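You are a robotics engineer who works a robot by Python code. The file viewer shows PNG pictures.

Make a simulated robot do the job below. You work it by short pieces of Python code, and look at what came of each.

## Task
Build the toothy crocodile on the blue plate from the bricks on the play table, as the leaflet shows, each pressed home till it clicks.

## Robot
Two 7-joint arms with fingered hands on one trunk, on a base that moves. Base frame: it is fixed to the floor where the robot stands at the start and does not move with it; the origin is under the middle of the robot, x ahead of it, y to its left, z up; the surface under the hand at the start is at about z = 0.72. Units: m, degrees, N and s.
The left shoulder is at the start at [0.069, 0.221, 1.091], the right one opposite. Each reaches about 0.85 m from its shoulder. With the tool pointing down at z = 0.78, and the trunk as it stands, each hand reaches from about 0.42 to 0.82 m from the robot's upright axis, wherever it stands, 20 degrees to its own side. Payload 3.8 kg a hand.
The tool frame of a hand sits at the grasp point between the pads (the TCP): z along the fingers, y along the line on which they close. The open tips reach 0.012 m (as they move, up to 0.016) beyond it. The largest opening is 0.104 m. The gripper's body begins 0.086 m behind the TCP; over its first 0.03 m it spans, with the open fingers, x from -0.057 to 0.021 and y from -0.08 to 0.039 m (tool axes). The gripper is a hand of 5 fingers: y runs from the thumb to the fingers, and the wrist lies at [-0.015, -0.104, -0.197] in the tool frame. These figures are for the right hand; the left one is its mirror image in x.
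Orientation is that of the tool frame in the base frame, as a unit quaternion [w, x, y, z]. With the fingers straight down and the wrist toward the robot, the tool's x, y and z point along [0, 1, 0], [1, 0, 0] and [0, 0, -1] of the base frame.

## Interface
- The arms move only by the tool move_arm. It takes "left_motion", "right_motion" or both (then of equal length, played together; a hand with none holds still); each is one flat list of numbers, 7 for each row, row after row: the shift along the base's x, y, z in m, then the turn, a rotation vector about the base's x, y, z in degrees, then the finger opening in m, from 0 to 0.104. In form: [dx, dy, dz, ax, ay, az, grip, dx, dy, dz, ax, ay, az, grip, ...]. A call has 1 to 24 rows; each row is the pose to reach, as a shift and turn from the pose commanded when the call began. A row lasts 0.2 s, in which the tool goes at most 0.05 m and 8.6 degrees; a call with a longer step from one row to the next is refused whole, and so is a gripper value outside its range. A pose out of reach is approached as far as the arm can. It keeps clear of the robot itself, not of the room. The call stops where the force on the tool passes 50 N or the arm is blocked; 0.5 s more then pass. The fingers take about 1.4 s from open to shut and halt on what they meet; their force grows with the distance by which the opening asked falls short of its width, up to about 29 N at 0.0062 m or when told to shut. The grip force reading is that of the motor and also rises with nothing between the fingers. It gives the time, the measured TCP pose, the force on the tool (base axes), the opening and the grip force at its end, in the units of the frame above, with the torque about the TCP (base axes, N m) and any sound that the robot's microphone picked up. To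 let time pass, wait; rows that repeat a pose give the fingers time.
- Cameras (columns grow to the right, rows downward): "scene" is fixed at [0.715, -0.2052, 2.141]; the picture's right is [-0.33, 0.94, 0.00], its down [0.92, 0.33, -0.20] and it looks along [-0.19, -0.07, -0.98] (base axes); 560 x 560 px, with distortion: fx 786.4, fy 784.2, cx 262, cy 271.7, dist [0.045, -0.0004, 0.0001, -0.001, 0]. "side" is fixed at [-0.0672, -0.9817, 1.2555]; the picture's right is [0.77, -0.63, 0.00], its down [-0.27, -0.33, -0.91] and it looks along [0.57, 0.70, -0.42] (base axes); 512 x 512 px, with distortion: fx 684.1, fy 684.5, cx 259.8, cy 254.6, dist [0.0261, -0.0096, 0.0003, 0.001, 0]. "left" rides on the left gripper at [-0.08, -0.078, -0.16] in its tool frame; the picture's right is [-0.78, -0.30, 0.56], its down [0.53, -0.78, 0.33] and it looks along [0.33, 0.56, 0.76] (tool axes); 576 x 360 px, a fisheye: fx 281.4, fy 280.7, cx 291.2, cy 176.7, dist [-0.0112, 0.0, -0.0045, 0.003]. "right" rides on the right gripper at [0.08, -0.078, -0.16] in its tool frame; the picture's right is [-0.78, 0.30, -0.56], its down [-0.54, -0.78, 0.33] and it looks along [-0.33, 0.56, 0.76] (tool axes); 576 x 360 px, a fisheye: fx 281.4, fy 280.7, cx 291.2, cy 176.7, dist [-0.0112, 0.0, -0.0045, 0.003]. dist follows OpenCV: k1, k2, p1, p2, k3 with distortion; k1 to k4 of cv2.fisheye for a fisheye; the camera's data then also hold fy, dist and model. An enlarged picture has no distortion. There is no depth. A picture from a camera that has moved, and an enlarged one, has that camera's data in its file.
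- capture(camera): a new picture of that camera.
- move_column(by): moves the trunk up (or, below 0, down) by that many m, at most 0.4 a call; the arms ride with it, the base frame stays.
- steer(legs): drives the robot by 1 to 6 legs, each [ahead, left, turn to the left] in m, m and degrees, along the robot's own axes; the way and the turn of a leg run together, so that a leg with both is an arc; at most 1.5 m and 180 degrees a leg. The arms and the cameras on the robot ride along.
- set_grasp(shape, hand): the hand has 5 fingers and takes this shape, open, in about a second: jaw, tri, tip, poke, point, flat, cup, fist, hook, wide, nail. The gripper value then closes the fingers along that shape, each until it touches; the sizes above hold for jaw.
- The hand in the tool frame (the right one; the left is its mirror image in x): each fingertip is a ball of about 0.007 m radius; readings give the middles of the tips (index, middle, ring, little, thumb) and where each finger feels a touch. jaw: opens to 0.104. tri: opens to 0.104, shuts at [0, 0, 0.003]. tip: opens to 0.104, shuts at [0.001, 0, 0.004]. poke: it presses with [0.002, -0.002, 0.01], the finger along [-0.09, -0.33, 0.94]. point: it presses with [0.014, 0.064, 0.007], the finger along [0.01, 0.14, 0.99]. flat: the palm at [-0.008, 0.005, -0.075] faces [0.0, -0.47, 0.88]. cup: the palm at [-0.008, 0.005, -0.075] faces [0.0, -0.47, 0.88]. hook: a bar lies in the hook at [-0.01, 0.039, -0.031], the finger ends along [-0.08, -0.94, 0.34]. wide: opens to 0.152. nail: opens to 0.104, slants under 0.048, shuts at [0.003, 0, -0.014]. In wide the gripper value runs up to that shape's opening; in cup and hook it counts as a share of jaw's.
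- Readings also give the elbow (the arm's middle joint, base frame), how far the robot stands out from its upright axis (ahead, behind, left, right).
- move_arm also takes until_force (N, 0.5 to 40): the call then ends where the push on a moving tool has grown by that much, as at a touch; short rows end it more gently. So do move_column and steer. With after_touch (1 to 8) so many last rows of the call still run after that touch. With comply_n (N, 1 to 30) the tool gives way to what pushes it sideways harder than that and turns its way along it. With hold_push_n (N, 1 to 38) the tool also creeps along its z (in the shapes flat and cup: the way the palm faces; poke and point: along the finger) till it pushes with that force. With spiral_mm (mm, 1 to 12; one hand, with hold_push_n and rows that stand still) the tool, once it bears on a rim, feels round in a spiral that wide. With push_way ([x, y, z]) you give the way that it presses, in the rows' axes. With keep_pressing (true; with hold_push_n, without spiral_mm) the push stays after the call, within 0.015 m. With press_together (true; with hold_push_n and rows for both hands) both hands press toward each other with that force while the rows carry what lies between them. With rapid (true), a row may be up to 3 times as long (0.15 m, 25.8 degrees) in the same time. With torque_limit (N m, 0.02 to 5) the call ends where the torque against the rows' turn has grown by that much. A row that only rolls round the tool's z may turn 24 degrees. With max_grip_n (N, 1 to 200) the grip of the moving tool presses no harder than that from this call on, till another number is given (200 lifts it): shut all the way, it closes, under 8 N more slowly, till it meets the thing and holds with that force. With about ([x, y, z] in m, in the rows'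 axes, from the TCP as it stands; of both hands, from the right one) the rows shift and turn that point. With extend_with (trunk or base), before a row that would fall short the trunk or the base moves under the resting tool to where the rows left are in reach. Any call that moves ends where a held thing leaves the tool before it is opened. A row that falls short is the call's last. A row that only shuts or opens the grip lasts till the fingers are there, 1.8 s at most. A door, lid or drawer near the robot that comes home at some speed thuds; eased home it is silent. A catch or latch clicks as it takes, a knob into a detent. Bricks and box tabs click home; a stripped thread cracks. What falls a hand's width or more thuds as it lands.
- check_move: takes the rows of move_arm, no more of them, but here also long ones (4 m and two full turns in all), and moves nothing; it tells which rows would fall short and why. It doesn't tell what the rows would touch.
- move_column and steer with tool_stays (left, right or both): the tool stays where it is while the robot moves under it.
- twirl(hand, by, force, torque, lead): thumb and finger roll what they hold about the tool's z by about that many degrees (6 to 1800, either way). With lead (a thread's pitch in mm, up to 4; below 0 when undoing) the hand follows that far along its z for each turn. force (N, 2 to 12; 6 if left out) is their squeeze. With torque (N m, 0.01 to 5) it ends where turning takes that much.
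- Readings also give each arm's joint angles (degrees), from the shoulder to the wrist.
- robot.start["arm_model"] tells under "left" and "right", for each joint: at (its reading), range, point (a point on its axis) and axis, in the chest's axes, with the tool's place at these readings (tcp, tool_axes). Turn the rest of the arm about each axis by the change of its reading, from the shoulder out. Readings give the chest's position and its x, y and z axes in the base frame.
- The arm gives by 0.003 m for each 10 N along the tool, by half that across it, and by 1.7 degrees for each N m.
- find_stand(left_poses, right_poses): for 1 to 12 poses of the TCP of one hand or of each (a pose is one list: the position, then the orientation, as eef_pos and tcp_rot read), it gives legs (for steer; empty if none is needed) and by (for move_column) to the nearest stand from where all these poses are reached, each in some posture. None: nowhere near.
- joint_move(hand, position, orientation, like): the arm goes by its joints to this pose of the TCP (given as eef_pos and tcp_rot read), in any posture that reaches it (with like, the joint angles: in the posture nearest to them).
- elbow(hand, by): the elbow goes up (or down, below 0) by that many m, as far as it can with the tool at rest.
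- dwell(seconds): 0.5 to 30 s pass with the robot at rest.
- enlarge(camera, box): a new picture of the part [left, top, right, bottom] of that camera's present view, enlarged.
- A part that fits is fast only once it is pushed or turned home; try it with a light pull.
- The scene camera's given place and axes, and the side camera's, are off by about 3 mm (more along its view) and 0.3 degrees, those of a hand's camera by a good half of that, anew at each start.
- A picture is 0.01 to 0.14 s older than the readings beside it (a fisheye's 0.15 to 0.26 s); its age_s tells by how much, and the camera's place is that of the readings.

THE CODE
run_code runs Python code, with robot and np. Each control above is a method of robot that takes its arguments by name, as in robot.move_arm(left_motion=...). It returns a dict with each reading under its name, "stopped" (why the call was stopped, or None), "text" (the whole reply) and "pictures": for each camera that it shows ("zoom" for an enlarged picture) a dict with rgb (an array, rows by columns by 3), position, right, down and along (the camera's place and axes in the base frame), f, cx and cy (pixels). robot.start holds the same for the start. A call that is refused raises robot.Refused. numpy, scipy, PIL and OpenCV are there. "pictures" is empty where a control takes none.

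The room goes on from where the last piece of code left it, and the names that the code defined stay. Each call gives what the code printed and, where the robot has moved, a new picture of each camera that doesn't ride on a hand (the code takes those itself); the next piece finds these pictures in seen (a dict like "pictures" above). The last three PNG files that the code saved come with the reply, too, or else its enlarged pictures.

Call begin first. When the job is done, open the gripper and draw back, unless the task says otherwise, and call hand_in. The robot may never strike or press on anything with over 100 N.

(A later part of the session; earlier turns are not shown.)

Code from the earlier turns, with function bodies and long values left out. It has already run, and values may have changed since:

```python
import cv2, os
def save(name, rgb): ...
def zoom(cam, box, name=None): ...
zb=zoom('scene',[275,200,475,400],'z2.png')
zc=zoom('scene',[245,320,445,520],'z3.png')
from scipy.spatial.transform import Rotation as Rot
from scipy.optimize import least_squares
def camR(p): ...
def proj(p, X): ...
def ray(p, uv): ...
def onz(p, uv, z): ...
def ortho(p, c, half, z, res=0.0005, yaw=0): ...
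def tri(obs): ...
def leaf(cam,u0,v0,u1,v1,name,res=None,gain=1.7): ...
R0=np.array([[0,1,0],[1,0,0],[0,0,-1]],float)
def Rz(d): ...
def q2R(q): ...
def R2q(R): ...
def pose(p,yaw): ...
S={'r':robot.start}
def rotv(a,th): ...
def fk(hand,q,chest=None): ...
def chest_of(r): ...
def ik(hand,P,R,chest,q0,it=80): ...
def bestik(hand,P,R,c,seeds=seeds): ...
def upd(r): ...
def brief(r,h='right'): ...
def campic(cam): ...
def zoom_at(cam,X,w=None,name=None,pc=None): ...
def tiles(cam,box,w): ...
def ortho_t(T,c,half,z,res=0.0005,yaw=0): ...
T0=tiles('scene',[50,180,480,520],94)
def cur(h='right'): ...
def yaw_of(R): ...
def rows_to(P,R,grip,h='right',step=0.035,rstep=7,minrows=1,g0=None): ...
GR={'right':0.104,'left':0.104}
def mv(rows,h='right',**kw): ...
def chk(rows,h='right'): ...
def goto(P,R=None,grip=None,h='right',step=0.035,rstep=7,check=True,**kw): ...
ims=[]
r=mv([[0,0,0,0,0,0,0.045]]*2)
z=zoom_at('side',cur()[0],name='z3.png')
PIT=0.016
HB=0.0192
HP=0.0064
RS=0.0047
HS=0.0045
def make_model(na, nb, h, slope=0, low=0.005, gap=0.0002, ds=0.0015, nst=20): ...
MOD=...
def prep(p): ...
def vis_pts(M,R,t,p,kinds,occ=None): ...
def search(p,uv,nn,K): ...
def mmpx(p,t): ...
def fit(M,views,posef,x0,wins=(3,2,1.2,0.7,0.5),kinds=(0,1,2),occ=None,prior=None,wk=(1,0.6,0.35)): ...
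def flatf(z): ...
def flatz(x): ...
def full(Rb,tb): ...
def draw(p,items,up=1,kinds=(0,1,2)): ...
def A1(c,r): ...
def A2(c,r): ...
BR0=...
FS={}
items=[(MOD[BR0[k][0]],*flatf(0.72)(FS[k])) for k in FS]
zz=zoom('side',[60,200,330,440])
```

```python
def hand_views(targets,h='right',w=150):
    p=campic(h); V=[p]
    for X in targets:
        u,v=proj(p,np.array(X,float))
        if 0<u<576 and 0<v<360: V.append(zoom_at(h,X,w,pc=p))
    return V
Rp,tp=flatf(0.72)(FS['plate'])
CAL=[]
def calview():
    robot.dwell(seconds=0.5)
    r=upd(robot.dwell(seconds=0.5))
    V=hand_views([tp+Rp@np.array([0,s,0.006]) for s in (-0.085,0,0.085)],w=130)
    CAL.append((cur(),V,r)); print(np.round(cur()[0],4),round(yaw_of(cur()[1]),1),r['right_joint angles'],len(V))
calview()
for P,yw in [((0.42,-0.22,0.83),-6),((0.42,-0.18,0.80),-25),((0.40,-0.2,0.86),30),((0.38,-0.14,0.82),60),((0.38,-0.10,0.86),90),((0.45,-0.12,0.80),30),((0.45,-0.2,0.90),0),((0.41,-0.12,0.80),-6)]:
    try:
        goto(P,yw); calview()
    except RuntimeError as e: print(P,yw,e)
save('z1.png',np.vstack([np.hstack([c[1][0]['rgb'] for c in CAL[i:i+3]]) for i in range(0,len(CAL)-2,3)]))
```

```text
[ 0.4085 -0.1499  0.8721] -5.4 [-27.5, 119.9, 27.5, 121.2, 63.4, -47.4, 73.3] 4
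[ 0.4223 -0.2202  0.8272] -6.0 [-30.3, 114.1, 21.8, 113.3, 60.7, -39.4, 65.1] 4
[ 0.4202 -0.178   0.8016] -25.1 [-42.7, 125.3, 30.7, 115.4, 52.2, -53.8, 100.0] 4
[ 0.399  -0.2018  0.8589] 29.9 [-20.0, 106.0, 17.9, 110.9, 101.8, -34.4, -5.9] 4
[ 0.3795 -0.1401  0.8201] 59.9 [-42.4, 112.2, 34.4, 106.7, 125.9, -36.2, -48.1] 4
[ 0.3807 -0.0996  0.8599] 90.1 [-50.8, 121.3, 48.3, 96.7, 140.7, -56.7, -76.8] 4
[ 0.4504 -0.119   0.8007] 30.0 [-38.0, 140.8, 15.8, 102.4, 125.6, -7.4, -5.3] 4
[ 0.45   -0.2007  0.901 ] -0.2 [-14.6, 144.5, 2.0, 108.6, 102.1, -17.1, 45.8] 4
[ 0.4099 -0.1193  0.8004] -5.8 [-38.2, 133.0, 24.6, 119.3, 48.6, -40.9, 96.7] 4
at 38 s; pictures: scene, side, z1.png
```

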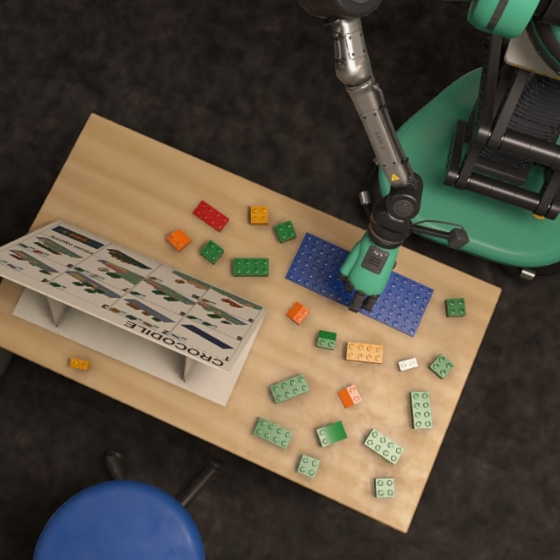

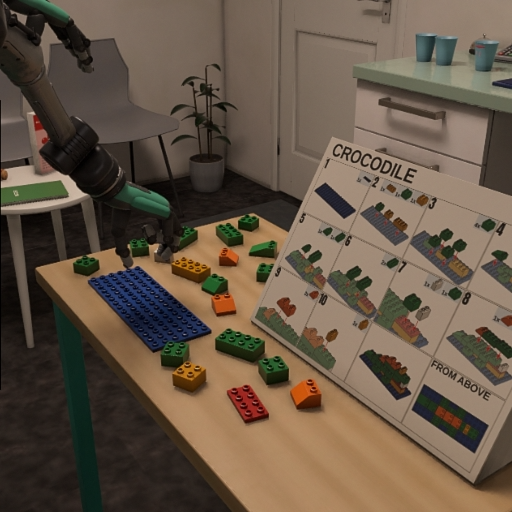

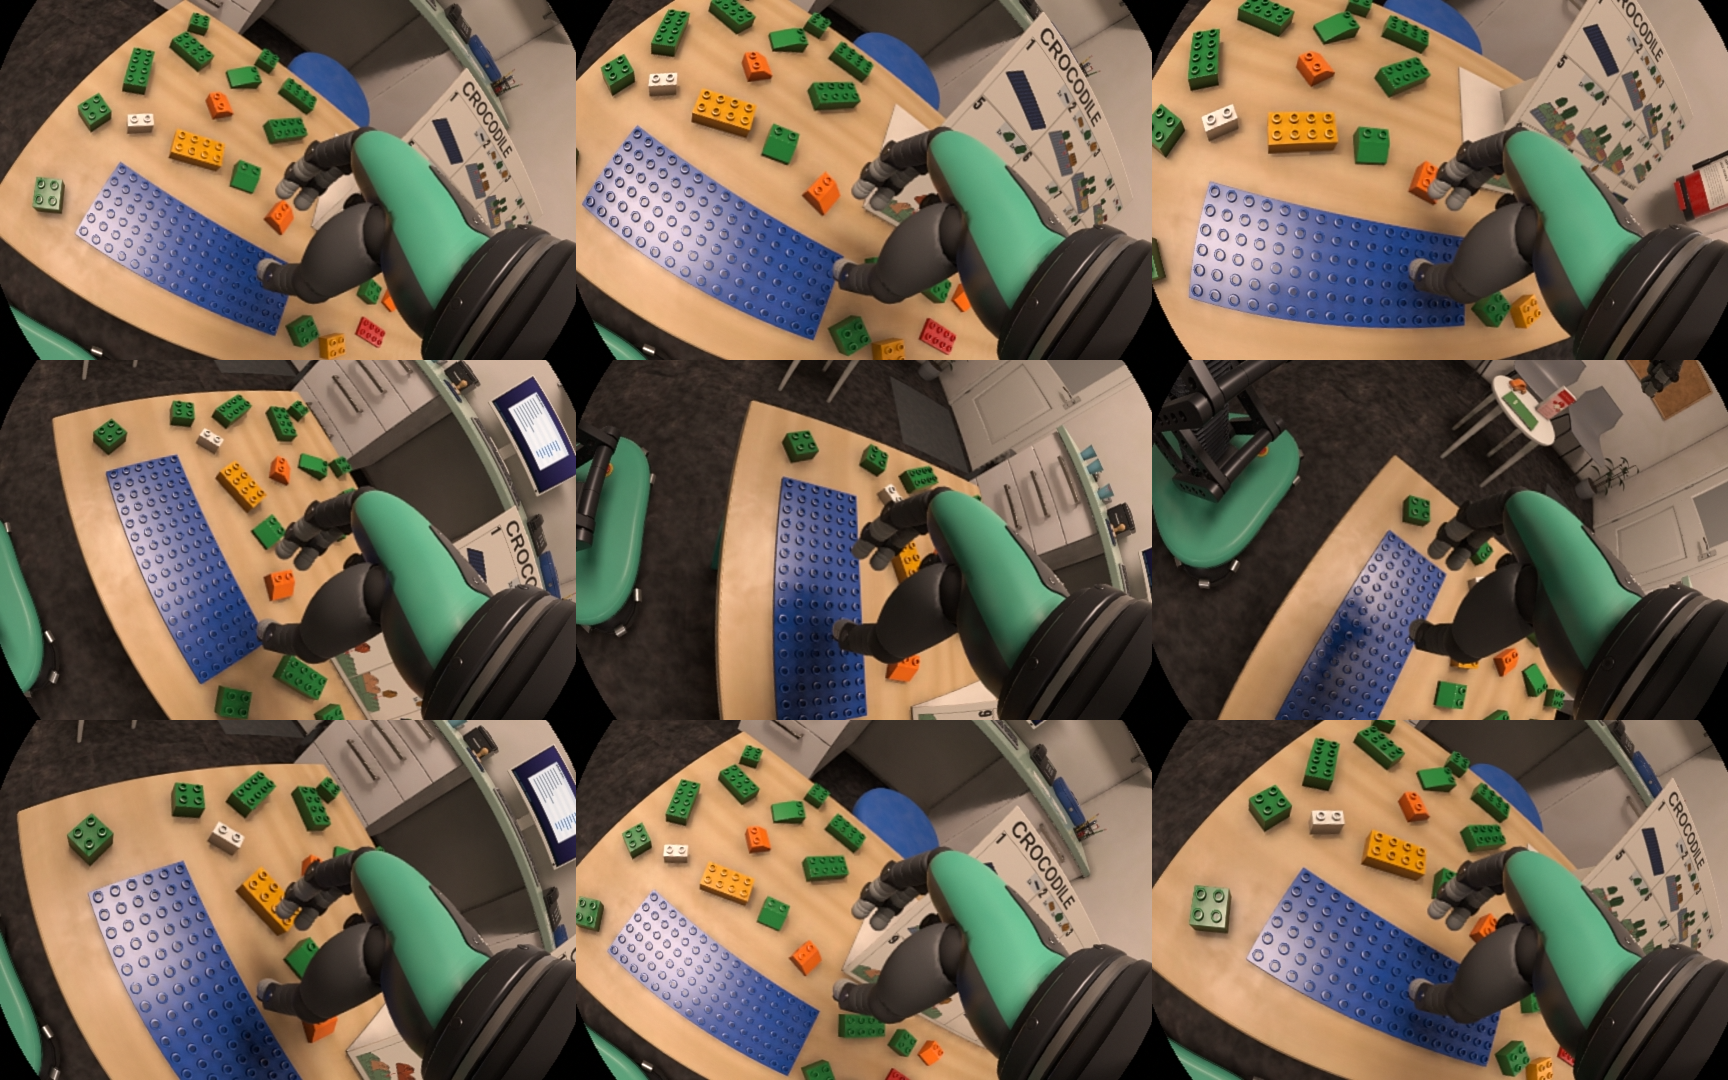

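```python
FISH={k:CAL[0][1][0][k] for k in ('f','fy','cx','cy','dist','model')}
def rawproj(p,X): return proj(dict(position=p['position'],right=p['right'],down=p['down'],along=p['along'],**FISH),X)
hm=np.zeros((360,576),np.uint8)
cv2.fillPoly(hm,[np.array([(270,175),(300,145),(365,120),(410,140),(480,220),(576,220),(576,360),(410,360),(385,285),(350,295),(300,305),(252,285),(252,250),(300,248),(325,215),(270,215)])],1)
def occ_hand(X,p):
    if np.asarray(p['position'])[2]>1.24: return np.zeros(len(X),bool)
    uv=np.round(rawproj(p,X)).astype(int); return hm[np.clip(uv[:,1],0,359),np.clip(uv[:,0],0,575)]>0
def compose(items):
    out={k:[] for k in ('P','T','N1','N2','K')}
    for M,R,t in items:
        out['P'].append(M['P']@R.T+t)
        for k in ('T','N1','N2'): out[k].append(M[k]@R.T)
        out['K'].append(M['K'])
    return {k:np.concatenate(v) for k,v in out.items()}
C0=np.array([0.45,-0.12,0.72])
names=[k for k in FS if k not in('y21',)]
SC=compose([(MOD[BR0[k][0]],Rz(FS[k][2]),np.array([FS[k][0]*1e-3,FS[k][1]*1e-3,0.72])-C0) for k in names])
PN=[]
for (P,R),V,r in CAL:
    x,info=fit(SC,V[:1],full(np.eye(3),C0),np.zeros(6),wins=(8,6,4,3,2),occ=occ_hand,kinds=(0,1))
    x,info=fit(SC,V,full(np.eye(3),C0),x,wins=(2,1.2,0.8,0.6),occ=occ_hand)
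    PN.append(x); print(np.round(x,2),info)
Rr,tt=full(np.eye(3),C0)(PN[0]); save('z1.png',draw(CAL[0][1][2],[(SC,Rr,tt)],2))
```

```text
[-6.63 -2.14 -1.72  0.02  0.08  0.16] {'n': 8830, 'inl': 0.35, 'med': 0.457}
[-9.09 -3.24 -1.49 -0.03 -0.02  0.21] {'n': 8103, 'inl': 0.37, 'med': 0.405}
[-9.18 -2.96 -0.95  0.1   0.32  0.26] {'n': 6368, 'inl': 0.42, 'med': 0.341}
[-7.15 -2.37 -1.29  0.09  0.1   0.21] {'n': 8531, 'inl': 0.37, 'med': 0.408}
[-4.41 -4.43 -1.57 -0.12  0.98  1.34] {'n': 3090, 'inl': 0.31, 'med': 0.498}
[-0.97 -2.15 -9.76  3.28 -0.38  0.37] {'n': 3019, 'inl': 0.25, 'med': 0.597}
[-7.93 -4.12 -0.89 -0.18  0.22  0.13] {'n': 5026, 'inl': 0.45, 'med': 0.274}
[-8.74 -2.36 -1.38  0.17  0.23  0.12] {'n': 9594, 'inl': 0.32, 'med': 0.524}
[-8.19 -3.12 -0.42 -0.01  0.22  0.25] {'n': 6797, 'inl': 0.4, 'med': 0.364}
at 38 s; pictures: z1.png
```

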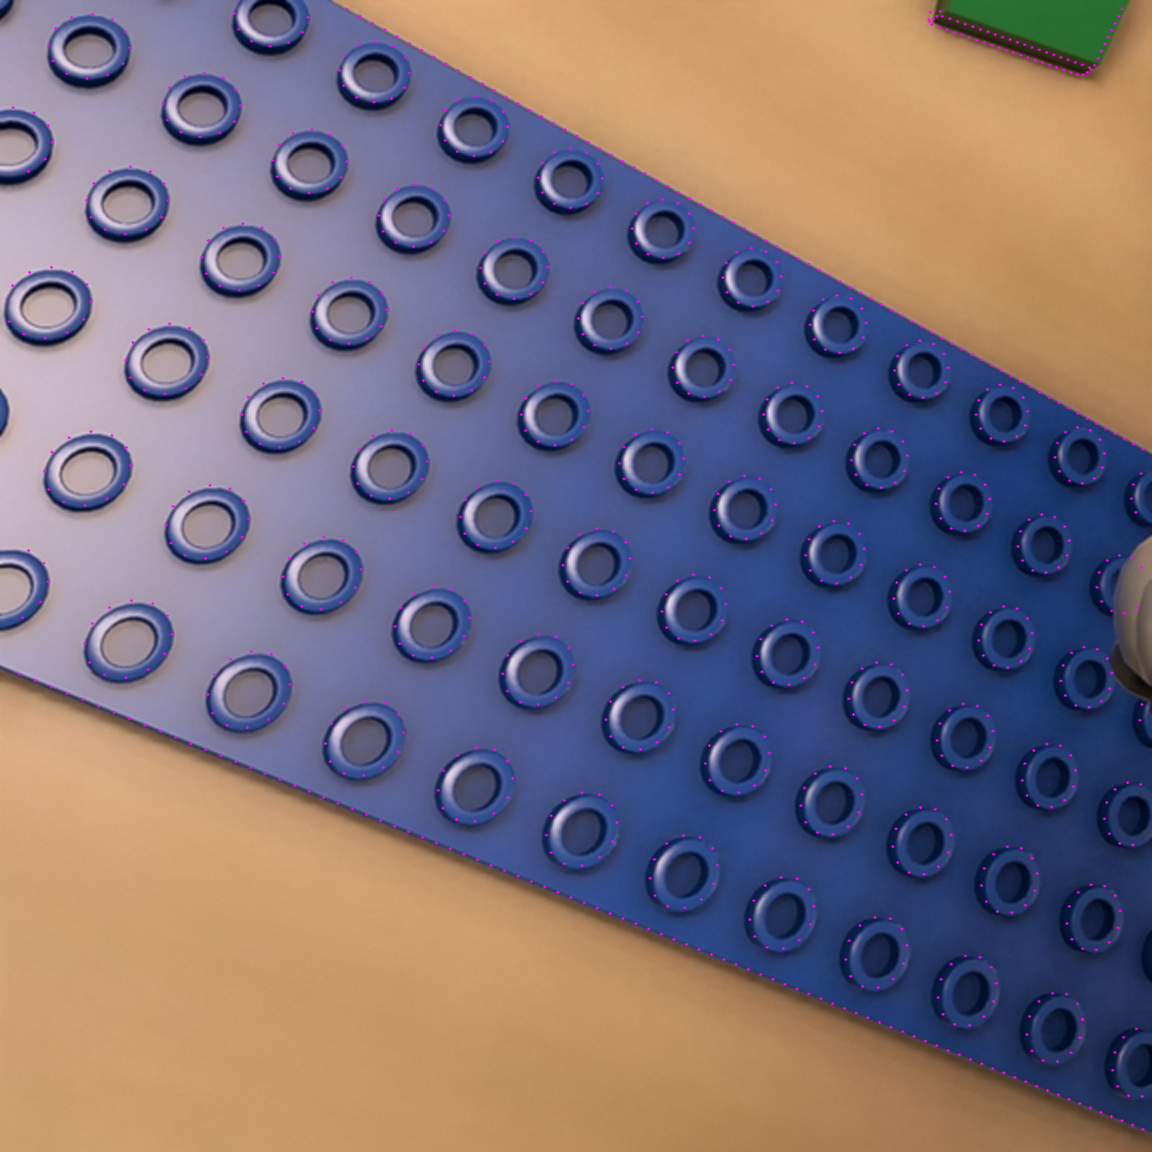

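```python
Rp,tp=flatf(0.72)(FS['plate']); tp=tp+[-0.008,-0.003,-0.001]
def plate_model(h=HP,hs=0.0045,rs=0.0047,gap=0.0002):
    global HS,RS
    o=HS,RS; HS,RS=hs,rs; M=make_model(6,16,h,gap=gap,ds=0.002,nst=12); HS,RS=o; return M
PN=[]
for (P,R),V,r in CAL:
    x,info=fit(MOD['plate'],V,full(Rp,tp),np.zeros(6),wins=(4,3,2),occ=occ_hand,prior=[3,3,3,.3,.3,.5])
    x,info=fit(MOD['plate'],V[1:],full(Rp,tp),x,wins=(2,1.2,0.8,0.6),occ=occ_hand)
    PN.append(x); print(np.round(x,2),info)
for kw in [dict(hs=0.004),dict(hs=0.0045),dict(hs=0.005),dict(rs=0.0045),dict(rs=0.0049),dict(gap=0.0),dict(gap=0.0006),dict(h=0.005),dict(h=0.0064),dict(h=0.008)]:
    M=plate_model(**kw); o=[]
    for i in (0,2,3,4,5,8):
        x0=PN[i]-np.array([0,0,(kw.get('h',HP)-HP)*1000,0,0,0])
        x,info=fit(M,CAL[i][1][1:],full(Rp,tp),x0,wins=(1.0,0.8,0.6),occ=occ_hand); o.append((info['inl'],info['med']))
    print(kw,np.round(np.mean(o,0),3))
```

```text
[ 1.26  0.24 -0.24 -0.16  0.34  0.1 ] {'n': 2313, 'inl': 0.81, 'med': 0.121}
[-1.45 -0.66  0.75  0.13  0.24  0.28] {'n': 2177, 'inl': 0.76, 'med': 0.123}
[-1.23 -0.47 -0.07  0.16  0.22  0.25] {'n': 1733, 'inl': 0.79, 'med': 0.148}
[ 0.35 -0.03  1.12 -0.08  0.65  0.17] {'n': 2547, 'inl': 0.75, 'med': 0.147}
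[ 0.42 -2.45  0.33 -0.09 -0.69 -0.25] {'n': 1588, 'inl': 0.6, 'med': 0.203}
[ 0.88 -0.86  0.07 -0.07  0.73  0.12] {'n': 2435, 'inl': 0.75, 'med': 0.156}
[ 0.16 -1.38  0.17 -0.27  0.33  0.02] {'n': 1839, 'inl': 0.83, 'med': 0.119}
[-1.1  -0.53  0.18 -0.01  0.36  0.3 ] {'n': 2895, 'inl': 0.6, 'med': 0.242}
[-0.05 -0.65  0.3  -0.16  0.17  0.15] {'n': 1637, 'inl': 0.79, 'med': 0.109}
{'hs': 0.004} [0.738 0.16 ]
{'hs': 0.0045} [0.75  0.147]
{'hs': 0.005} [0.705 0.154]
{'rs': 0.0045} [0.762 0.128]
{'rs': 0.0049} [0.672 0.198]
{'gap': 0.0} [0.732 0.159]
{'gap': 0.0006} [0.76  0.152]
{'h': 0.005} [0.727 0.156]
{'h': 0.0064} [0.75  0.147]
{'h': 0.008} [0.745 0.149]
at 38 s; pictures: none, as the robot has not moved
```

```python
RS=0.0046
def build_models(gap=0.0004):
    return {'22':make_model(2,2,HB,gap=gap),'24':make_model(2,4,HB,gap=gap),'42':make_model(4,2,HB,gap=gap),'21':make_model(2,1,HB,gap=gap),'p24':make_model(2,4,HP,gap=gap),
     's22':make_model(2,2,HB,1,gap=gap),'s23':make_model(2,3,HB,2,gap=gap),'plate':make_model(6,16,HP,ds=0.002,nst=12,gap=gap)}
MOD=build_models()
for i,((P,R),V,r) in enumerate(CAL):
    x0=PN[i]*[1,1,1,0,0,1]+[0,0,0,0,0.3,0]
    x,info=fit(MOD['plate'],V,full(Rp,tp),x0,wins=(2,1.2),occ=occ_hand)
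    x,info=fit(MOD['plate'],V[1:],full(Rp,tp),x,wins=(1.2,0.8,0.6,0.5),occ=occ_hand)
    PN[i]=x; print(np.round(x,2),info)
def T4(R,t): T=np.eye(4); T[:3,:3]=R; T[:3,3]=t; return T
def camT(p): return T4(camR(p).T,np.asarray(p['position']))
def setcam(p,T):
    q=dict(p); q['position']=T[:3,3]; q['right'],q['down'],q['along']=T[:3,0],T[:3,1],T[:3,2]; return q
def v2T(v): return T4(Rot.from_rotvec(np.radians(v[3:6])).as_matrix(),np.array(v[:3])*1e-3)
def T2v(T): return np.r_[T[:3,3]*1e3,np.degrees(Rot.from_matrix(T[:3,:3]).as_rotvec())]
inv=np.linalg.inv
def he_res(z):
    X=v2T(z[:6]); Tp=T4(Rz(z[9])@Rp,tp+z[6:9]*1e-3); rs=[]
    for (P,V,r),x in zip(CAL,PN):
        C=camT(V[0]); Tobs=T4(*full(Rp,tp)(x)); e=T2v(inv(Tp)@C@X@inv(C)@Tobs)
        rs+=list(e[:3]/0.7)+list(e[3:]/0.15)
    return np.r_[rs,z[:3]/1.5,z[3:6]/0.2]
s=least_squares(he_res,np.zeros(10),loss='soft_l1'); print(np.round(s.x,2)); print(np.round(s.fun[:-6].reshape(-1,6)*[.7,.7,.7,.15,.15,.15],2))
XH=v2T(s.x[:6]); TPL=T4(Rz(s.x[9])@Rp,tp+s.x[6:9]*1e-3); print(TPL)
```

```text
[ 1.19  0.31  0.05 -0.21  0.02  0.11] {'n': 2311, 'inl': 0.89, 'med': 0.091}
[-1.45 -0.66  0.95  0.08  0.14  0.23] {'n': 2177, 'inl': 0.78, 'med': 0.108}
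[-1.23 -0.19  0.46  0.3   0.16  0.24] {'n': 1736, 'inl': 0.88, 'med': 0.076}
[ 0.21 -0.05  1.34 -0.07  0.23  0.21] {'n': 2540, 'inl': 0.79, 'med': 0.079}
[ 0.62 -2.62  0.78 -0.11  0.18  0.21] {'n': 1876, 'inl': 0.96, 'med': 0.106}
[ 0.78 -0.82  0.18  0.01  0.19  0.18] {'n': 2429, 'inl': 0.78, 'med': 0.077}
[ 0.11 -1.35  0.3  -0.22 -0.    0.05] {'n': 1839, 'inl': 0.89, 'med': 0.069}
[-1.18 -0.53  0.4  -0.03  0.13  0.31] {'n': 2896, 'inl': 0.62, 'med': 0.247}
[-0.14 -0.57  0.55 -0.17 -0.04  0.16] {'n': 1627, 'inl': 0.88, 'med': 0.079}
[-0.31 -0.86  0.04  0.04  0.08  0.07  0.48  0.02  0.7   0.13]
[[ 1.74  0.96 -0.46 -0.22 -0.09 -0.09]
 [-0.79 -0.25  0.39  0.06  0.05  0.04]
 [-0.56 -0.1  -0.1   0.24  0.1   0.05]
 [ 0.31  0.99  0.91 -0.04  0.14  0.02]
 [ 0.28 -1.51  0.32 -0.04  0.12  0.02]
 [-0.33  0.15 -0.35  0.08  0.2  -0.01]
 [ 0.16 -0.33 -0.27 -0.16 -0.11 -0.14]
 [-0.49  0.04 -0.19 -0.03  0.03  0.12]
 [ 0.36 -0.05  0.05 -0.17 -0.16 -0.03]]
[[ 0.99513186  0.09855241  0.          0.39408969]
 [-0.09855241  0.99513186  0.         -0.13025935]
 [ 0.          0.          1.          0.71969729]
 [ 0.          0.          0.          1.        ]]
at 38 s; pictures: none, as the robot has not moved
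```

```python
HV=[]
for (P,V,r),x in zip(CAL,PN):
    D=TPL@inv(T4(*full(Rp,tp)(x)))
    HV+=[setcam(p,D@camT(p)) for p in V]
ZT=TPL[2,3]
PYAW=np.degrees(np.arctan2(TPL[1,0],TPL[0,0]))
FH={}
for k in FS:
    if k in('plate','y21'): continue
    d=Rz(0.15)@(np.r_[FS[k][:2],0]-np.r_[FS['plate'][:2],0])
    x0=[TPL[0,3]*1e3+d[0],TPL[1,3]*1e3+d[1],FS[k][2]+0.15]
    try:
        x,info=fit(MOD[BR0[k][0]],HV,flatf(ZT),x0,wins=(3,2,1.5,1,0.8),occ=occ_hand); FH[k]=x; print(k,np.round(x,1),np.round(x-x0,1),info)
    except Exception as e: print(k,e)
FH['plate']=np.array([TPL[0,3]*1e3,TPL[1,3]*1e3,PYAW])
TS=tiles('side',[70,200,330,430],86)
```

```text
g22a [721.   22.7  18.8] [-1.1  0.7 -1.3] {'n': 925, 'inl': 0.21, 'med': 1.008}
g22b [ 7.335e+02 -1.133e+02 -2.000e-01] [ 1.2  0.4 -0.6] {'n': 1289, 'inl': 0.21, 'med': 0.98}
g22c [489.5  53.7 -22.7] [ 0.  -0.2  0.3] {'n': 2547, 'inl': 0.33, 'med': 0.506}
g22d [379.1  46.5  23.3] [ 0.1 -0.2 -0.2] {'n': 2322, 'inl': 0.33, 'med': 0.488}
g22e [ 348.3 -289.4   40.3] [ 0.1  0.  -0.2] {'n': 2193, 'inl': 0.37, 'med': 0.383}
g22f [ 429.8 -401.8  -15.9] [-0.4  2.1  2.6] {'n': 557, 'inl': 0.29, 'med': 0.733}
y22 [ 335.2 -345.    21.1] [0.5 0.3 0.8] {'n': 854, 'inl': 0.3, 'med': 0.621}
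g24a [ 6.557e+02 -5.000e-01 -1.440e+01] [-1.4  0.4 -0.3] {'n': 2442, 'inl': 0.23, 'med': 0.722}
g24b [ 699.2 -188.6   -5.1] [-0.9  0.8  0.1] {'n': 1824, 'inl': 0.24, 'med': 1.005}
g24c [ 617.1 -186.1   41.2] [-0.7  2.   0.5] {'n': 1919, 'inl': 0.3, 'med': 0.562}
g24d [575.   42.1 -66.9] [ 0.  -0.3  0.5] {'n': 2819, 'inl': 0.24, 'med': 0.756}
g24e [ 432.6 -326.3   19. ] [-0.1  0.4 -0.6] {'n': 722, 'inl': 0.32, 'med': 0.619}
y24 [512.6 -82.3  13.7] [0.2 0.6 0.1] {'n': 3086, 'inl': 0.31, 'med': 0.523}
red [ 364.1 -429.7  -15.5] [-0.3  1.4  0.8] {'n': 766, 'inl': 0.28, 'med': 0.782}
w21 [506.7  -3.9 -55.1] [ 0.2 -0.1  0.4] {'n': 1682, 'inl': 0.37, 'med': 0.457}
gs23 [666.  -91.4  37.2] [-0.4  0.7 -2.5] {'n': 1618, 'inl': 0.22, 'med': 0.695}
gs22 [ 512.3 -153.1   98.8] [-0.1  0.6  0.6] {'n': 1522, 'inl': 0.29, 'med': 0.551}
osA [ 484.  -218.1  160.5] [0.3 0.2 1.3] {'n': 1496, 'inl': 0.34, 'med': 0.398}
osB [ 595.   -82.5 -134. ] [0.4 0.1 0.8] {'n': 1457, 'inl': 0.3, 'med': 0.58}
osC [ 429.2 -469.3   64.4] [1.1 0.1 0.5] {'n': 363, 'inl': 0.27, 'med': 0.836}
at 38 s; pictures: 182_zoom.png, 183_zoom.png, 184_zoom.png
```

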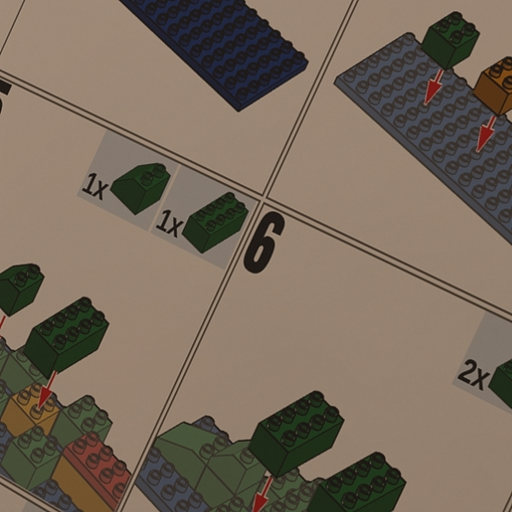

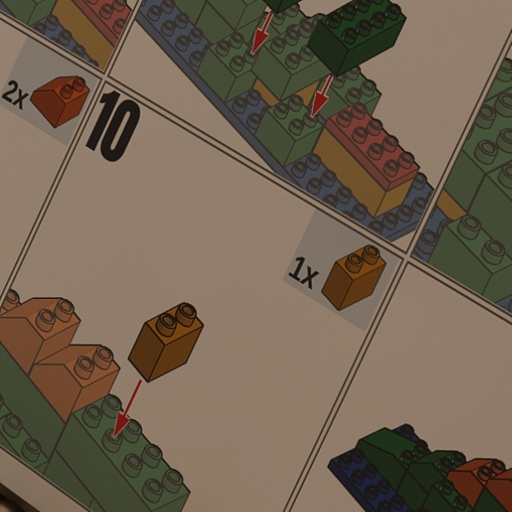

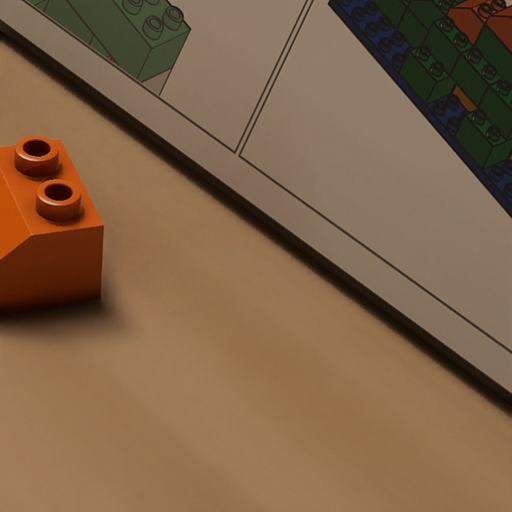

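```python
def cmp(raw,z):
    n=z['rgb'].shape[0]; g=np.stack(np.meshgrid(np.arange(n),np.arange(n)),-1).reshape(-1,2)
    X=np.asarray(z['position'])+ray(z,g); uv=proj(raw,X).reshape(n,n,2).astype(np.float32)
    a=cv2.remap(raw['rgb'],uv[...,0],uv[...,1],cv2.INTER_CUBIC).astype(np.float32).mean(2)
    s=z['f']/raw['f']; b=cv2.GaussianBlur(z['rgb'].astype(np.float32).mean(2),(0,0),0.5*s)
    Wm=np.eye(2,3,dtype=np.float32)
    cc,Wm=cv2.findTransformECC(b,a,Wm,cv2.MOTION_AFFINE,(3,100,1e-6),None,1)
    c=np.array([n/2,n/2,1]); return round(s,2),np.round((Wm@c-c[:2]),2),np.round(Wm[:,:2].ravel(),4),round(cc,3),np.round(uv[n//2,n//2])
for i in (0,1,3,7,8):
    V=CAL[i][1]
    for z in V[1:]: print(i,cmp(V[0],z))
ps=campic('scene')
for X in [(0.5,0,0.72),(0.4,-0.45,0.72),(0.7,-0.1,0.72)]: print('scene',cmp(ps,zoom_at('scene',X)))
ps=campic('side')
for X in [(0.5,0,0.72),(0.4,-0.45,0.72),(0.4,-0.2,0.72)]: print('side',cmp(ps,zoom_at('side',X)))
p=HV[0]; save('z1.png',draw(p,[(MOD[BR0[k][0]],*flatf(ZT)(FH[k])) for k in FH],3))
```

```text
0 (3.45, array([-1.47, -2.68]), array([1.    , 0.0014, 0.0021, 0.9971], dtype=float32), 0.983, array([253., 293.], dtype=float32))
0 (3.36, array([-1.43, -2.93]), array([1.0005e+00, 3.9000e-03, 4.0000e-04, 9.9840e-01], dtype=float32), 0.976, array([185., 262.], dtype=float32))
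0 (2.68, array([-1.79, -2.15]), array([ 1.0014e+00,  1.5000e-03, -5.0000e-04,  9.9940e-01], dtype=float32), 0.962, array([114., 219.], dtype=float32))
1 (3.35, array([-1.57, -2.67]), array([0.9994, 0.0023, 0.0023, 0.9968], dtype=float32), 0.975, array([204., 282.], dtype=float32))
1 (2.69, array([-1.87, -2.19]), array([1.0014e+00, 1.6000e-03, 9.0000e-04, 9.9990e-01], dtype=float32), 0.96, array([121., 238.], dtype=float32))
1 (1.76, array([ 0.28, -1.33]), array([9.868e-01, 8.000e-04, 4.000e-04, 9.995e-01], dtype=float32), 0.866, array([ 44., 176.], dtype=float32))
3 (3.48, array([-1.38, -2.93]), array([0.9991, 0.0028, 0.0034, 0.9976], dtype=float32), 0.977, array([211., 273.], dtype=float32))
3 (3.55, array([-1.7 , -2.78]), array([1.0010e+00, 1.0000e-03, 2.7000e-03, 1.0007e+00], dtype=float32), 0.957, array([177., 196.], dtype=float32))
3 (3.01, array([-1.67, -2.53]), array([ 1.000e+00, -2.000e-04,  1.300e-03,  9.988e-01], dtype=float32), 0.965, array([144., 119.], dtype=float32))
7 (2.9, array([-23.12, -23.84]), array([ 1.0541, -0.1257,  0.0379,  0.8754], dtype=float32), 0.734, array([184., 310.], dtype=float32))
7 (2.45, array([-1.73, -2.98]), array([ 1.0036, -0.0014, -0.0026,  0.9956], dtype=float32), 0.922, array([119., 275.], dtype=float32))
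7 (1.87, array([-1.57, -1.22]), array([ 1.0023e+00,  0.0000e+00, -7.0000e-04,  1.0003e+00], dtype=float32), 0.976, array([ 59., 225.], dtype=float32))
8 (3.43, array([-1.4 , -2.38]), array([1.000e+00, 4.000e-04, 7.000e-04, 9.984e-01], dtype=float32), 0.987, array([320., 298.], dtype=float32))
8 (3.73, array([-1.65, -2.81]), array([1.0007, 0.0032, 0.0025, 0.9965], dtype=float32), 0.979, array([241., 262.], dtype=float32))
8 (3.22, array([-2.04, -2.64]), array([1.000e+00, 1.600e-03, 5.000e-04, 9.989e-01], dtype=float32), 0.968, array([153., 211.], dtype=float32))
scene (5.95, array([-1.28, -2.26]), array([ 1.0013, -0.002 ,  0.0013,  1.002 ], dtype=float32), 0.974, array([409., 358.], dtype=float32))
scene (5.94, array([-1.34, -1.99]), array([ 9.976e-01, -2.600e-03,  2.000e-04,  9.959e-01], dtype=float32), 0.981, array([195., 227.], dtype=float32))
scene (5.97, array([-2.11, -1.79]), array([ 0.9994, -0.0021, -0.0012,  1.0011], dtype=float32), 0.989, array([321., 446.], dtype=float32))
side (5.96, array([-2.29, -2.88]), array([ 9.9960e-01,  9.0000e-04, -1.5000e-03,  1.0001e+00], dtype=float32), 0.985, array([159., 262.], dtype=float32))
side (5.96, array([-2.02, -3.54]), array([ 9.995e-01,  1.000e-04, -5.000e-04,  9.965e-01], dtype=float32), 0.983, array([279., 402.], dtype=float32))
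side (5.95, array([-2.21, -2.98]), array([ 9.963e-01, -3.000e-04, -2.500e-03,  9.996e-01], dtype=float32), 0.983, array([172., 323.], dtype=float32))
at 38 s; pictures: z1.png
```

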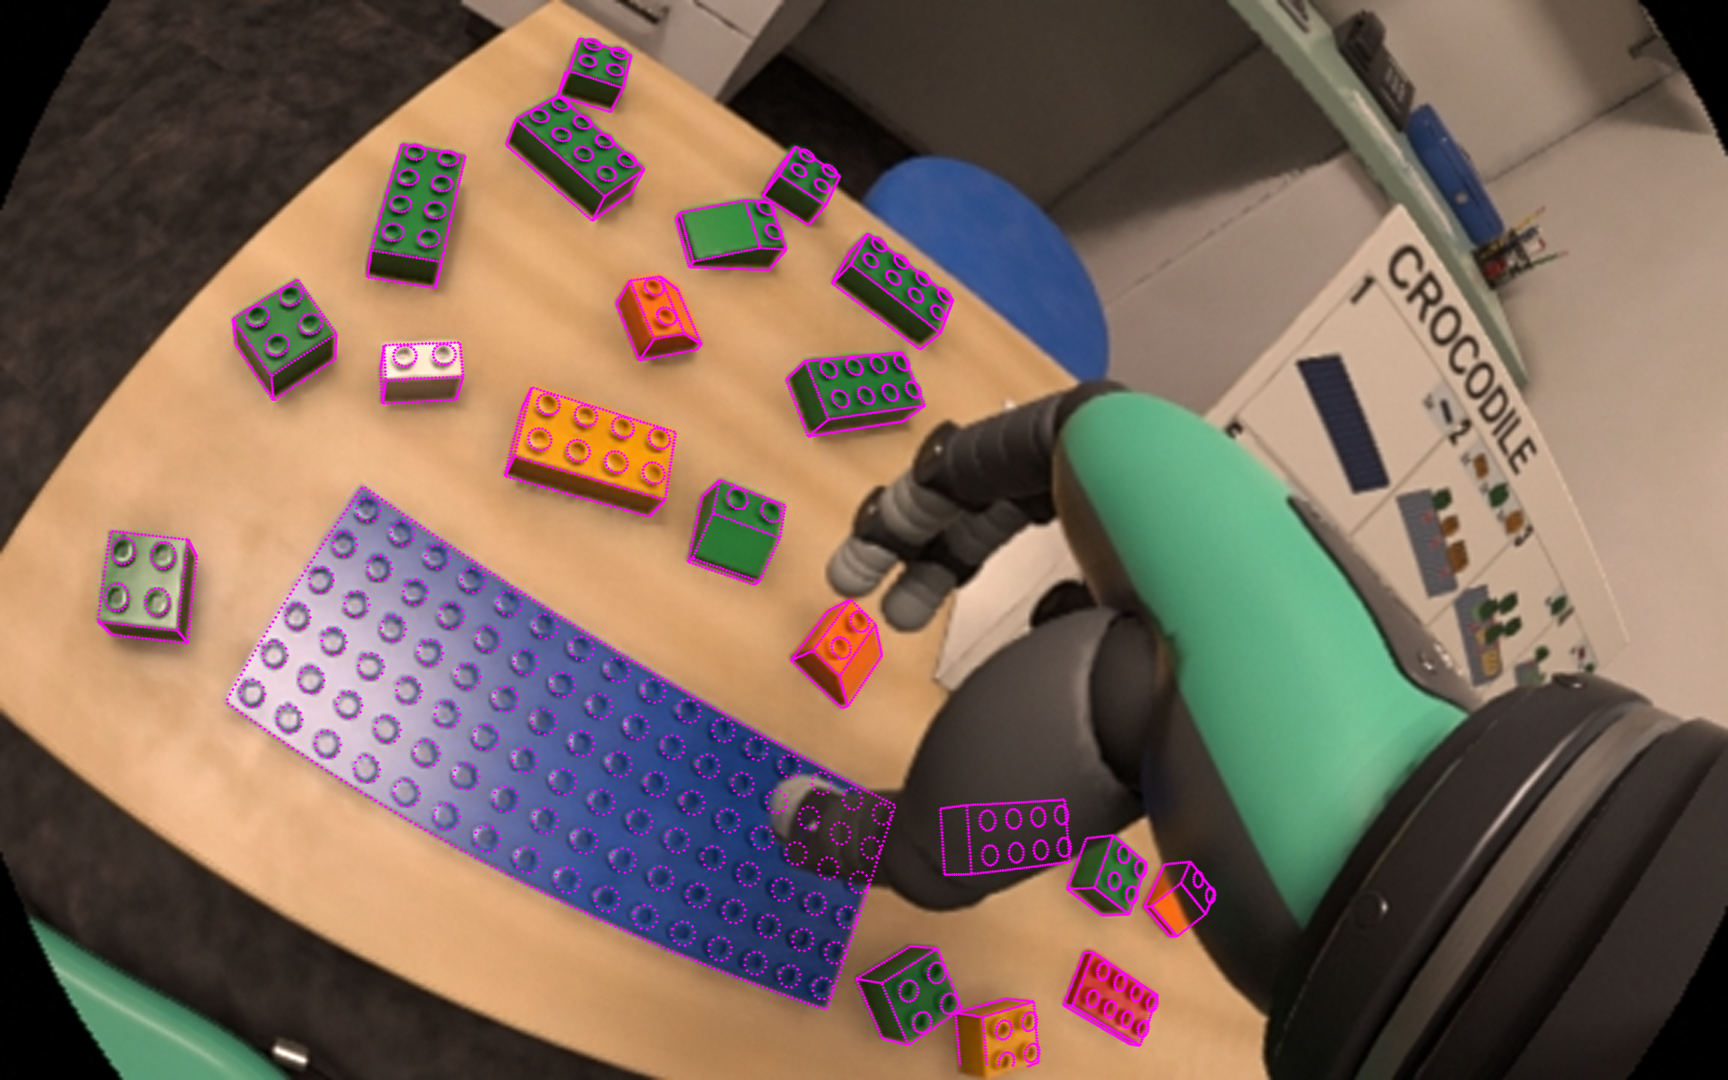

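```python
def fixc(p):
    if not p.get('fixed'): p['cx']=p['cx']-0.5; p['cy']=p['cy']-0.5; p['fixed']=True
    return p
def zoom(cam, box, name=None):
    r = robot.enlarge(camera=cam, box=list(map(int,box)))
    z = fixc(dict(r['pictures']['zoom'])); z['cam']=cam
    if name: save(name, z['rgb'])
    return z
for p in T0: fixc(p); p['cam']='scene'
for p in TS: fixc(p); p['cam']='side'
HV=[]
for i,(P,V,r) in enumerate(CAL):
    for p in V[1:]: fixc(p); p['cam']='right'
    x,info=fit(MOD['plate'],V[1:],full(Rp,tp),PN[i],wins=(1.2,0.8,0.6,0.5),occ=occ_hand); PN[i]=x; print(np.round(x,2),info)
    D=TPL@inv(T4(*full(Rp,tp)(x)))
    if i!=7: HV+=[setcam(p,D@camT(p)) for p in V[1:]]
def occ_hand(X,p):
    if p.get('cam') in('scene','side'): return np.zeros(len(X),bool)
    uv=np.round(rawproj(p,X)).astype(int); return hm[np.clip(uv[:,1],0,359),np.clip(uv[:,0],0,575)]>0
DC={'scene':np.eye(4),'side':np.eye(4)}
def corr(V): return [setcam(p,DC[p['cam']]@camT(p)) if p['cam'] in DC else setcam(p,camT(p)@XH) for p in V]
def comp(names): return compose([(MOD[BR0[k][0]],Rz(FH[k][2]),np.array([FH[k][0]*1e-3,FH[k][1]*1e-3,ZT])-C0) for k in names])
allb=[k for k in FH if k!='plate']
sideb=[k for k in allb if k not in('g22b','g24b','g24c')]
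for it in range(4):
    for cam,V,nm in (('scene',T0,allb),('side',TS,sideb)):
        x0=np.zeros(6); wins=(1.5,1,0.7)
        if it==0: x0[:3]=[7.5,3,0] if cam=='scene' else [0,0,0]; wins=(5,4,3,2,1.5,1)
        x,info=fit(comp(nm+['plate']),corr(V),full(np.eye(3),C0),x0,wins=wins,kinds=(0,1) if it==0 else (0,1,2))
        DC[cam]=T4(np.eye(3),C0)@inv(T4(*full(np.eye(3),C0)(x)))@DC[cam]; print(it,cam,np.round(x,2),info)
    for k in allb:
        V=corr(T0)+(corr(TS) if k in sideb else [])+HV
        FH[k],info=fit(MOD[BR0[k][0]],V,flatf(ZT),FH[k],wins=(2,1.2,0.8) if it<2 else (0.8,0.6),occ=occ_hand)
        if it==3: print(k,np.round(FH[k],1),info)
for cam,V in (('scene',T0),('side',TS)): print(cam,np.round(T2v(inv(camT(V[0]))@DC[cam]@camT(V[0])),2))
zz=corr([zoom('side',[60,200,330,440])])[0]; save('z3.png',draw(zz,[(comp(sideb+['plate']),np.eye(3),C0)],2))
```

```text
[ 1.1   0.11  0.08 -0.22  0.04  0.1 ] {'n': 2310, 'inl': 0.89, 'med': 0.09}
[-1.52 -0.83  0.92  0.06  0.16  0.23] {'n': 2177, 'inl': 0.78, 'med': 0.099}
[-1.35 -0.32  0.46  0.29  0.17  0.24] {'n': 1736, 'inl': 0.88, 'med': 0.079}
[ 0.26 -0.25  1.35 -0.09  0.21  0.2 ] {'n': 2538, 'inl': 0.79, 'med': 0.078}
[ 0.74 -2.75  0.82 -0.11  0.15  0.2 ] {'n': 1868, 'inl': 0.96, 'med': 0.102}
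[ 0.97 -0.89  0.23 -0.01  0.17  0.17] {'n': 2424, 'inl': 0.78, 'med': 0.081}
[ 0.14 -1.51  0.33 -0.23 -0.02  0.05] {'n': 1840, 'inl': 0.9, 'med': 0.068}
[-1.26 -0.72  0.41 -0.12  0.1   0.31] {'n': 2894, 'inl': 0.61, 'med': 0.254}
[-0.21 -0.71  0.59 -0.19 -0.02  0.15] {'n': 1627, 'inl': 0.87, 'med': 0.079}
0 scene [ 8.01  2.76  2.    0.49 -0.33 -0.22] {'n': 3927, 'inl': 0.56, 'med': 0.2}
0 side [ 1.82  1.01 -0.28  0.01  0.   -0.28] {'n': 3874, 'inl': 0.59, 'med': 0.195}
1 scene [-0.    0.06 -0.02 -0.03  0.02  0.  ] {'n': 7690, 'inl': 0.77, 'med': 0.12}
1 side [ 0.52  0.83 -0.58  0.01 -0.05  0.01] {'n': 6557, 'inl': 0.75, 'med': 0.156}
2 scene [ 0.    0.04  0.   -0.05 -0.01  0.01] {'n': 7725, 'inl': 0.78, 'med': 0.111}
2 side [ 0.18  0.32 -0.19  0.01 -0.02  0.  ] {'n': 6618, 'inl': 0.76, 'med': 0.153}
3 scene [-0.    0.03 -0.   -0.04 -0.01  0.01] {'n': 7733, 'inl': 0.79, 'med': 0.106}
3 side [ 0.08  0.15 -0.08  0.   -0.01  0.  ] {'n': 6631, 'inl': 0.76, 'med': 0.152}
g22a [721.5  21.4  21.2] {'n': 434, 'inl': 0.6, 'med': 0.206}
g22b [ 7.325e+02 -1.132e+02  2.000e-01] {'n': 216, 'inl': 0.63, 'med': 0.132}
g22c [489.4  53.4 -22.9] {'n': 1126, 'inl': 0.7, 'med': 0.158}
g22d [379.1  46.4  23.5] {'n': 991, 'inl': 0.67, 'med': 0.157}
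g22e [ 348.3 -289.4   40.5] {'n': 1268, 'inl': 0.68, 'med': 0.182}
g22f [ 430.1 -403.7  -18.7] {'n': 570, 'inl': 0.85, 'med': 0.104}
y22 [ 334.7 -345.1   19.9] {'n': 543, 'inl': 0.82, 'med': 0.147}
g24a [656.8  -0.9 -14.2] {'n': 1006, 'inl': 0.69, 'med': 0.176}
g24b [ 699.9 -188.9   -5.1] {'n': 340, 'inl': 0.86, 'med': 0.098}
g24c [ 617.7 -187.5   40.7] {'n': 290, 'inl': 0.59, 'med': 0.153}
g24d [575.   42.  -66.9] {'n': 711, 'inl': 0.62, 'med': 0.201}
g24e [ 432.8 -326.4   19.6] {'n': 1007, 'inl': 0.84, 'med': 0.138}
y24 [512.5 -82.9  13.5] {'n': 1393, 'inl': 0.64, 'med': 0.186}
red [ 364.2 -431.1  -16.3] {'n': 807, 'inl': 0.91, 'med': 0.089}
w21 [506.6  -4.  -55.4] {'n': 724, 'inl': 0.76, 'med': 0.136}
gs23 [666.2 -91.9  39.8] {'n': 437, 'inl': 0.72, 'med': 0.141}
gs22 [ 512.3 -153.5   98.3] {'n': 622, 'inl': 0.65, 'med': 0.196}
osA [ 483.9 -218.2  159.9] {'n': 828, 'inl': 0.62, 'med': 0.172}
osB [ 594.7  -83.  -134.3] {'n': 409, 'inl': 0.62, 'med': 0.186}
osC [ 428.  -469.3   63.7] {'n': 461, 'inl': 0.79, 'med': 0.12}
scene [ 6.52  3.21  2.34  0.43 -0.27 -0.15]
side [ 4.49 -1.18 -2.84 -0.07 -0.26 -0.09]
at 38 s; pictures: z3.png
```

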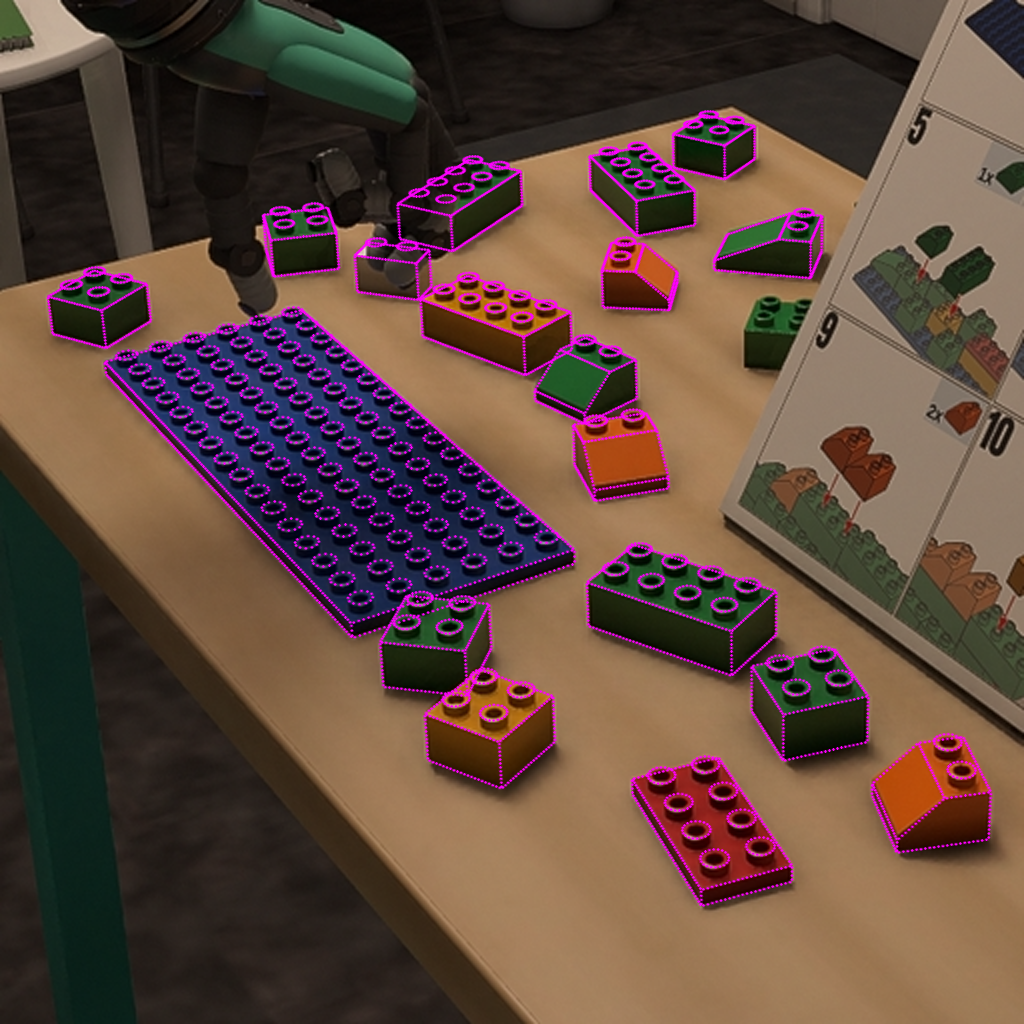

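```python
def toolT(h='right'): P,R=cur(h); return T4(R,P)
def seg_block(X,o,a,b,r):
    # does the capsule a-b (radius r) hide X from o?
    d=o-X; L=np.linalg.norm(d,axis=1); d=d/L[:,None]; hid=np.zeros(len(X),bool)
    for f in np.linspace(0,1,max(2,int(np.linalg.norm(b-a)/0.003))):
        c=a+f*(b-a); s=np.clip(np.sum((c-X)*d,1),0,L); hid|=np.linalg.norm(X+d*s[:,None]-c,axis=1)<r
    return hid
def finger_caps(Tt=None,h='right'):
    Tt=toolT(h) if Tt is None else Tt; ft=np.array(S['r'][h+'_fingertips']); caps=[]
    w=lambda v:Tt[:3,:3]@v+Tt[:3,3]
    for i in (0,1):
        if ft[i,2]>-0.03:
            k=ft[i]+[0,0.012,-0.014]; caps+=[(w(ft[i]),w(k),0.0085),(w(k),w(k+[0,0.004,-0.05]),0.010)]
    k=ft[4]+[0,-0.009,-0.018]; caps+=[(w(ft[4]),w(k),0.009),(w(k),w(np.array([0,-0.04,-0.055])),0.012),(w(np.array([0,-0.04,-0.06])),w(np.array([0,-0.035,-0.10])),0.021)]
    return caps
def box_block(X,o,M,R,t,shr=0.0004):
    Xl=(X-t)@R; ol=(o-t)@R; d=ol-Xl; d=np.where(np.abs(d)<1e-9,1e-9,d)
    lo=np.array([-M['a'],-M['b'],0])+shr; hi=np.array([M['a'],M['b'],M['h']])-shr
    t0=(lo-Xl)/d; t1=(hi-Xl)/d; a=np.minimum(t0,t1).max(1); b=np.maximum(t0,t1).min(1)
    return (np.maximum(a,0)<b)&(a<1)
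def mkocc(caps=(),boxes=()):
    def occ(X,p):
        o=np.asarray(p['position']); hid=np.zeros(len(X),bool)
        for a,b,r in caps: hid|=seg_block(X,o,a,b,r)
        for M,R,t in boxes: hid|=box_block(X,o,M,R,t)
        return hid
    return occ
def rawcam(h='right'):
    Tt=toolT(h); T=Tt@TC; return dict(position=T[:3,3],right=T[:3,0],down=T[:3,1],along=T[:3,2],rgb=np.zeros((360,576,1),np.uint8),**FISH)
TC=inv(T4(CAL[3][0][1],CAL[3][0][0]))@camT(CAL[3][1][0]); print(np.round(TC,4))
def hz(X,w=110): return corr([zoom_at('right',X,w,pc=rawcam())])[0]
def sz(X,w=86,cam='side'): return corr([zoom_at(cam,X,w)])[0]
def settle(s=0.5): return upd(robot.dwell(seconds=s))
def look_brick(k,x0=None,w=120,show=True):
    M=MOD[BR0[k][0]]; x0=np.array(FH[k] if x0 is None else x0,float)
    z=hz([x0[0]*1e-3,x0[1]*1e-3,ZT+0.01],w)
    x,info=fit(M,[z],flatz,[*x0[:3],ZT*1e3],wins=(3,2,1.2,0.7,0.5),occ=mkocc(finger_caps()),prior=[3,3,3,0.7])
    if show: save('z1.png',draw(z,[(M,*flatz(x))]))
    return x,info
k='y24'; b=FH[k]
goto((b[0]*1e-3,b[1]*1e-3,0.80),b[2],grip=0.052); settle()
x,info=look_brick(k); print(np.round(x,1),info,np.round(b,1))
goto((x[0]*1e-3,x[1]*1e-3,0.757),x[2],step=0.02); settle(); brief(S['r'])
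x,info=look_brick(k); print(np.round(x,1),info,S['r']['right_fingertips'])
save('z2.png',sz(cur()[0])['rgb'])
```

```text
[[-0.775  -0.5354 -0.3358  0.0814]
 [ 0.2955 -0.7767  0.5564 -0.0762]
 [-0.5586  0.3319  0.7601 -0.16  ]
 [ 0.      0.      0.      1.    ]]
[513.8 -83.2  13.4 718.9] {'n': 343, 'inl': 0.94, 'med': 0.073} [512.5 -82.9  13.5]
{'stopped': None, 'eef_pos': [0.5132, -0.0831, 0.7589], 'tcp_rot': [0.0, 0.618, 0.786, -0.001], 'contact_force': [0.2, 0.6, 0.8], 'moment': [0.0, 0.01, -0.01], 'opening': 0.0516, 'grasp_force': 0.1}
[512.7 -82.9  13.3 719.5] {'n': 322, 'inl': 0.96, 'med': 0.072} [[0.0092, 0.0334, 0.0044], [-0.0089, 0.033, 0.0044], [-0.0257, -0.0071, -0.0551], [-0.037, -0.0092, -0.062], [0.0009, -0.0343, 0.0034]]
at 42 s; pictures: scene, side, z1.png, z2.png
```

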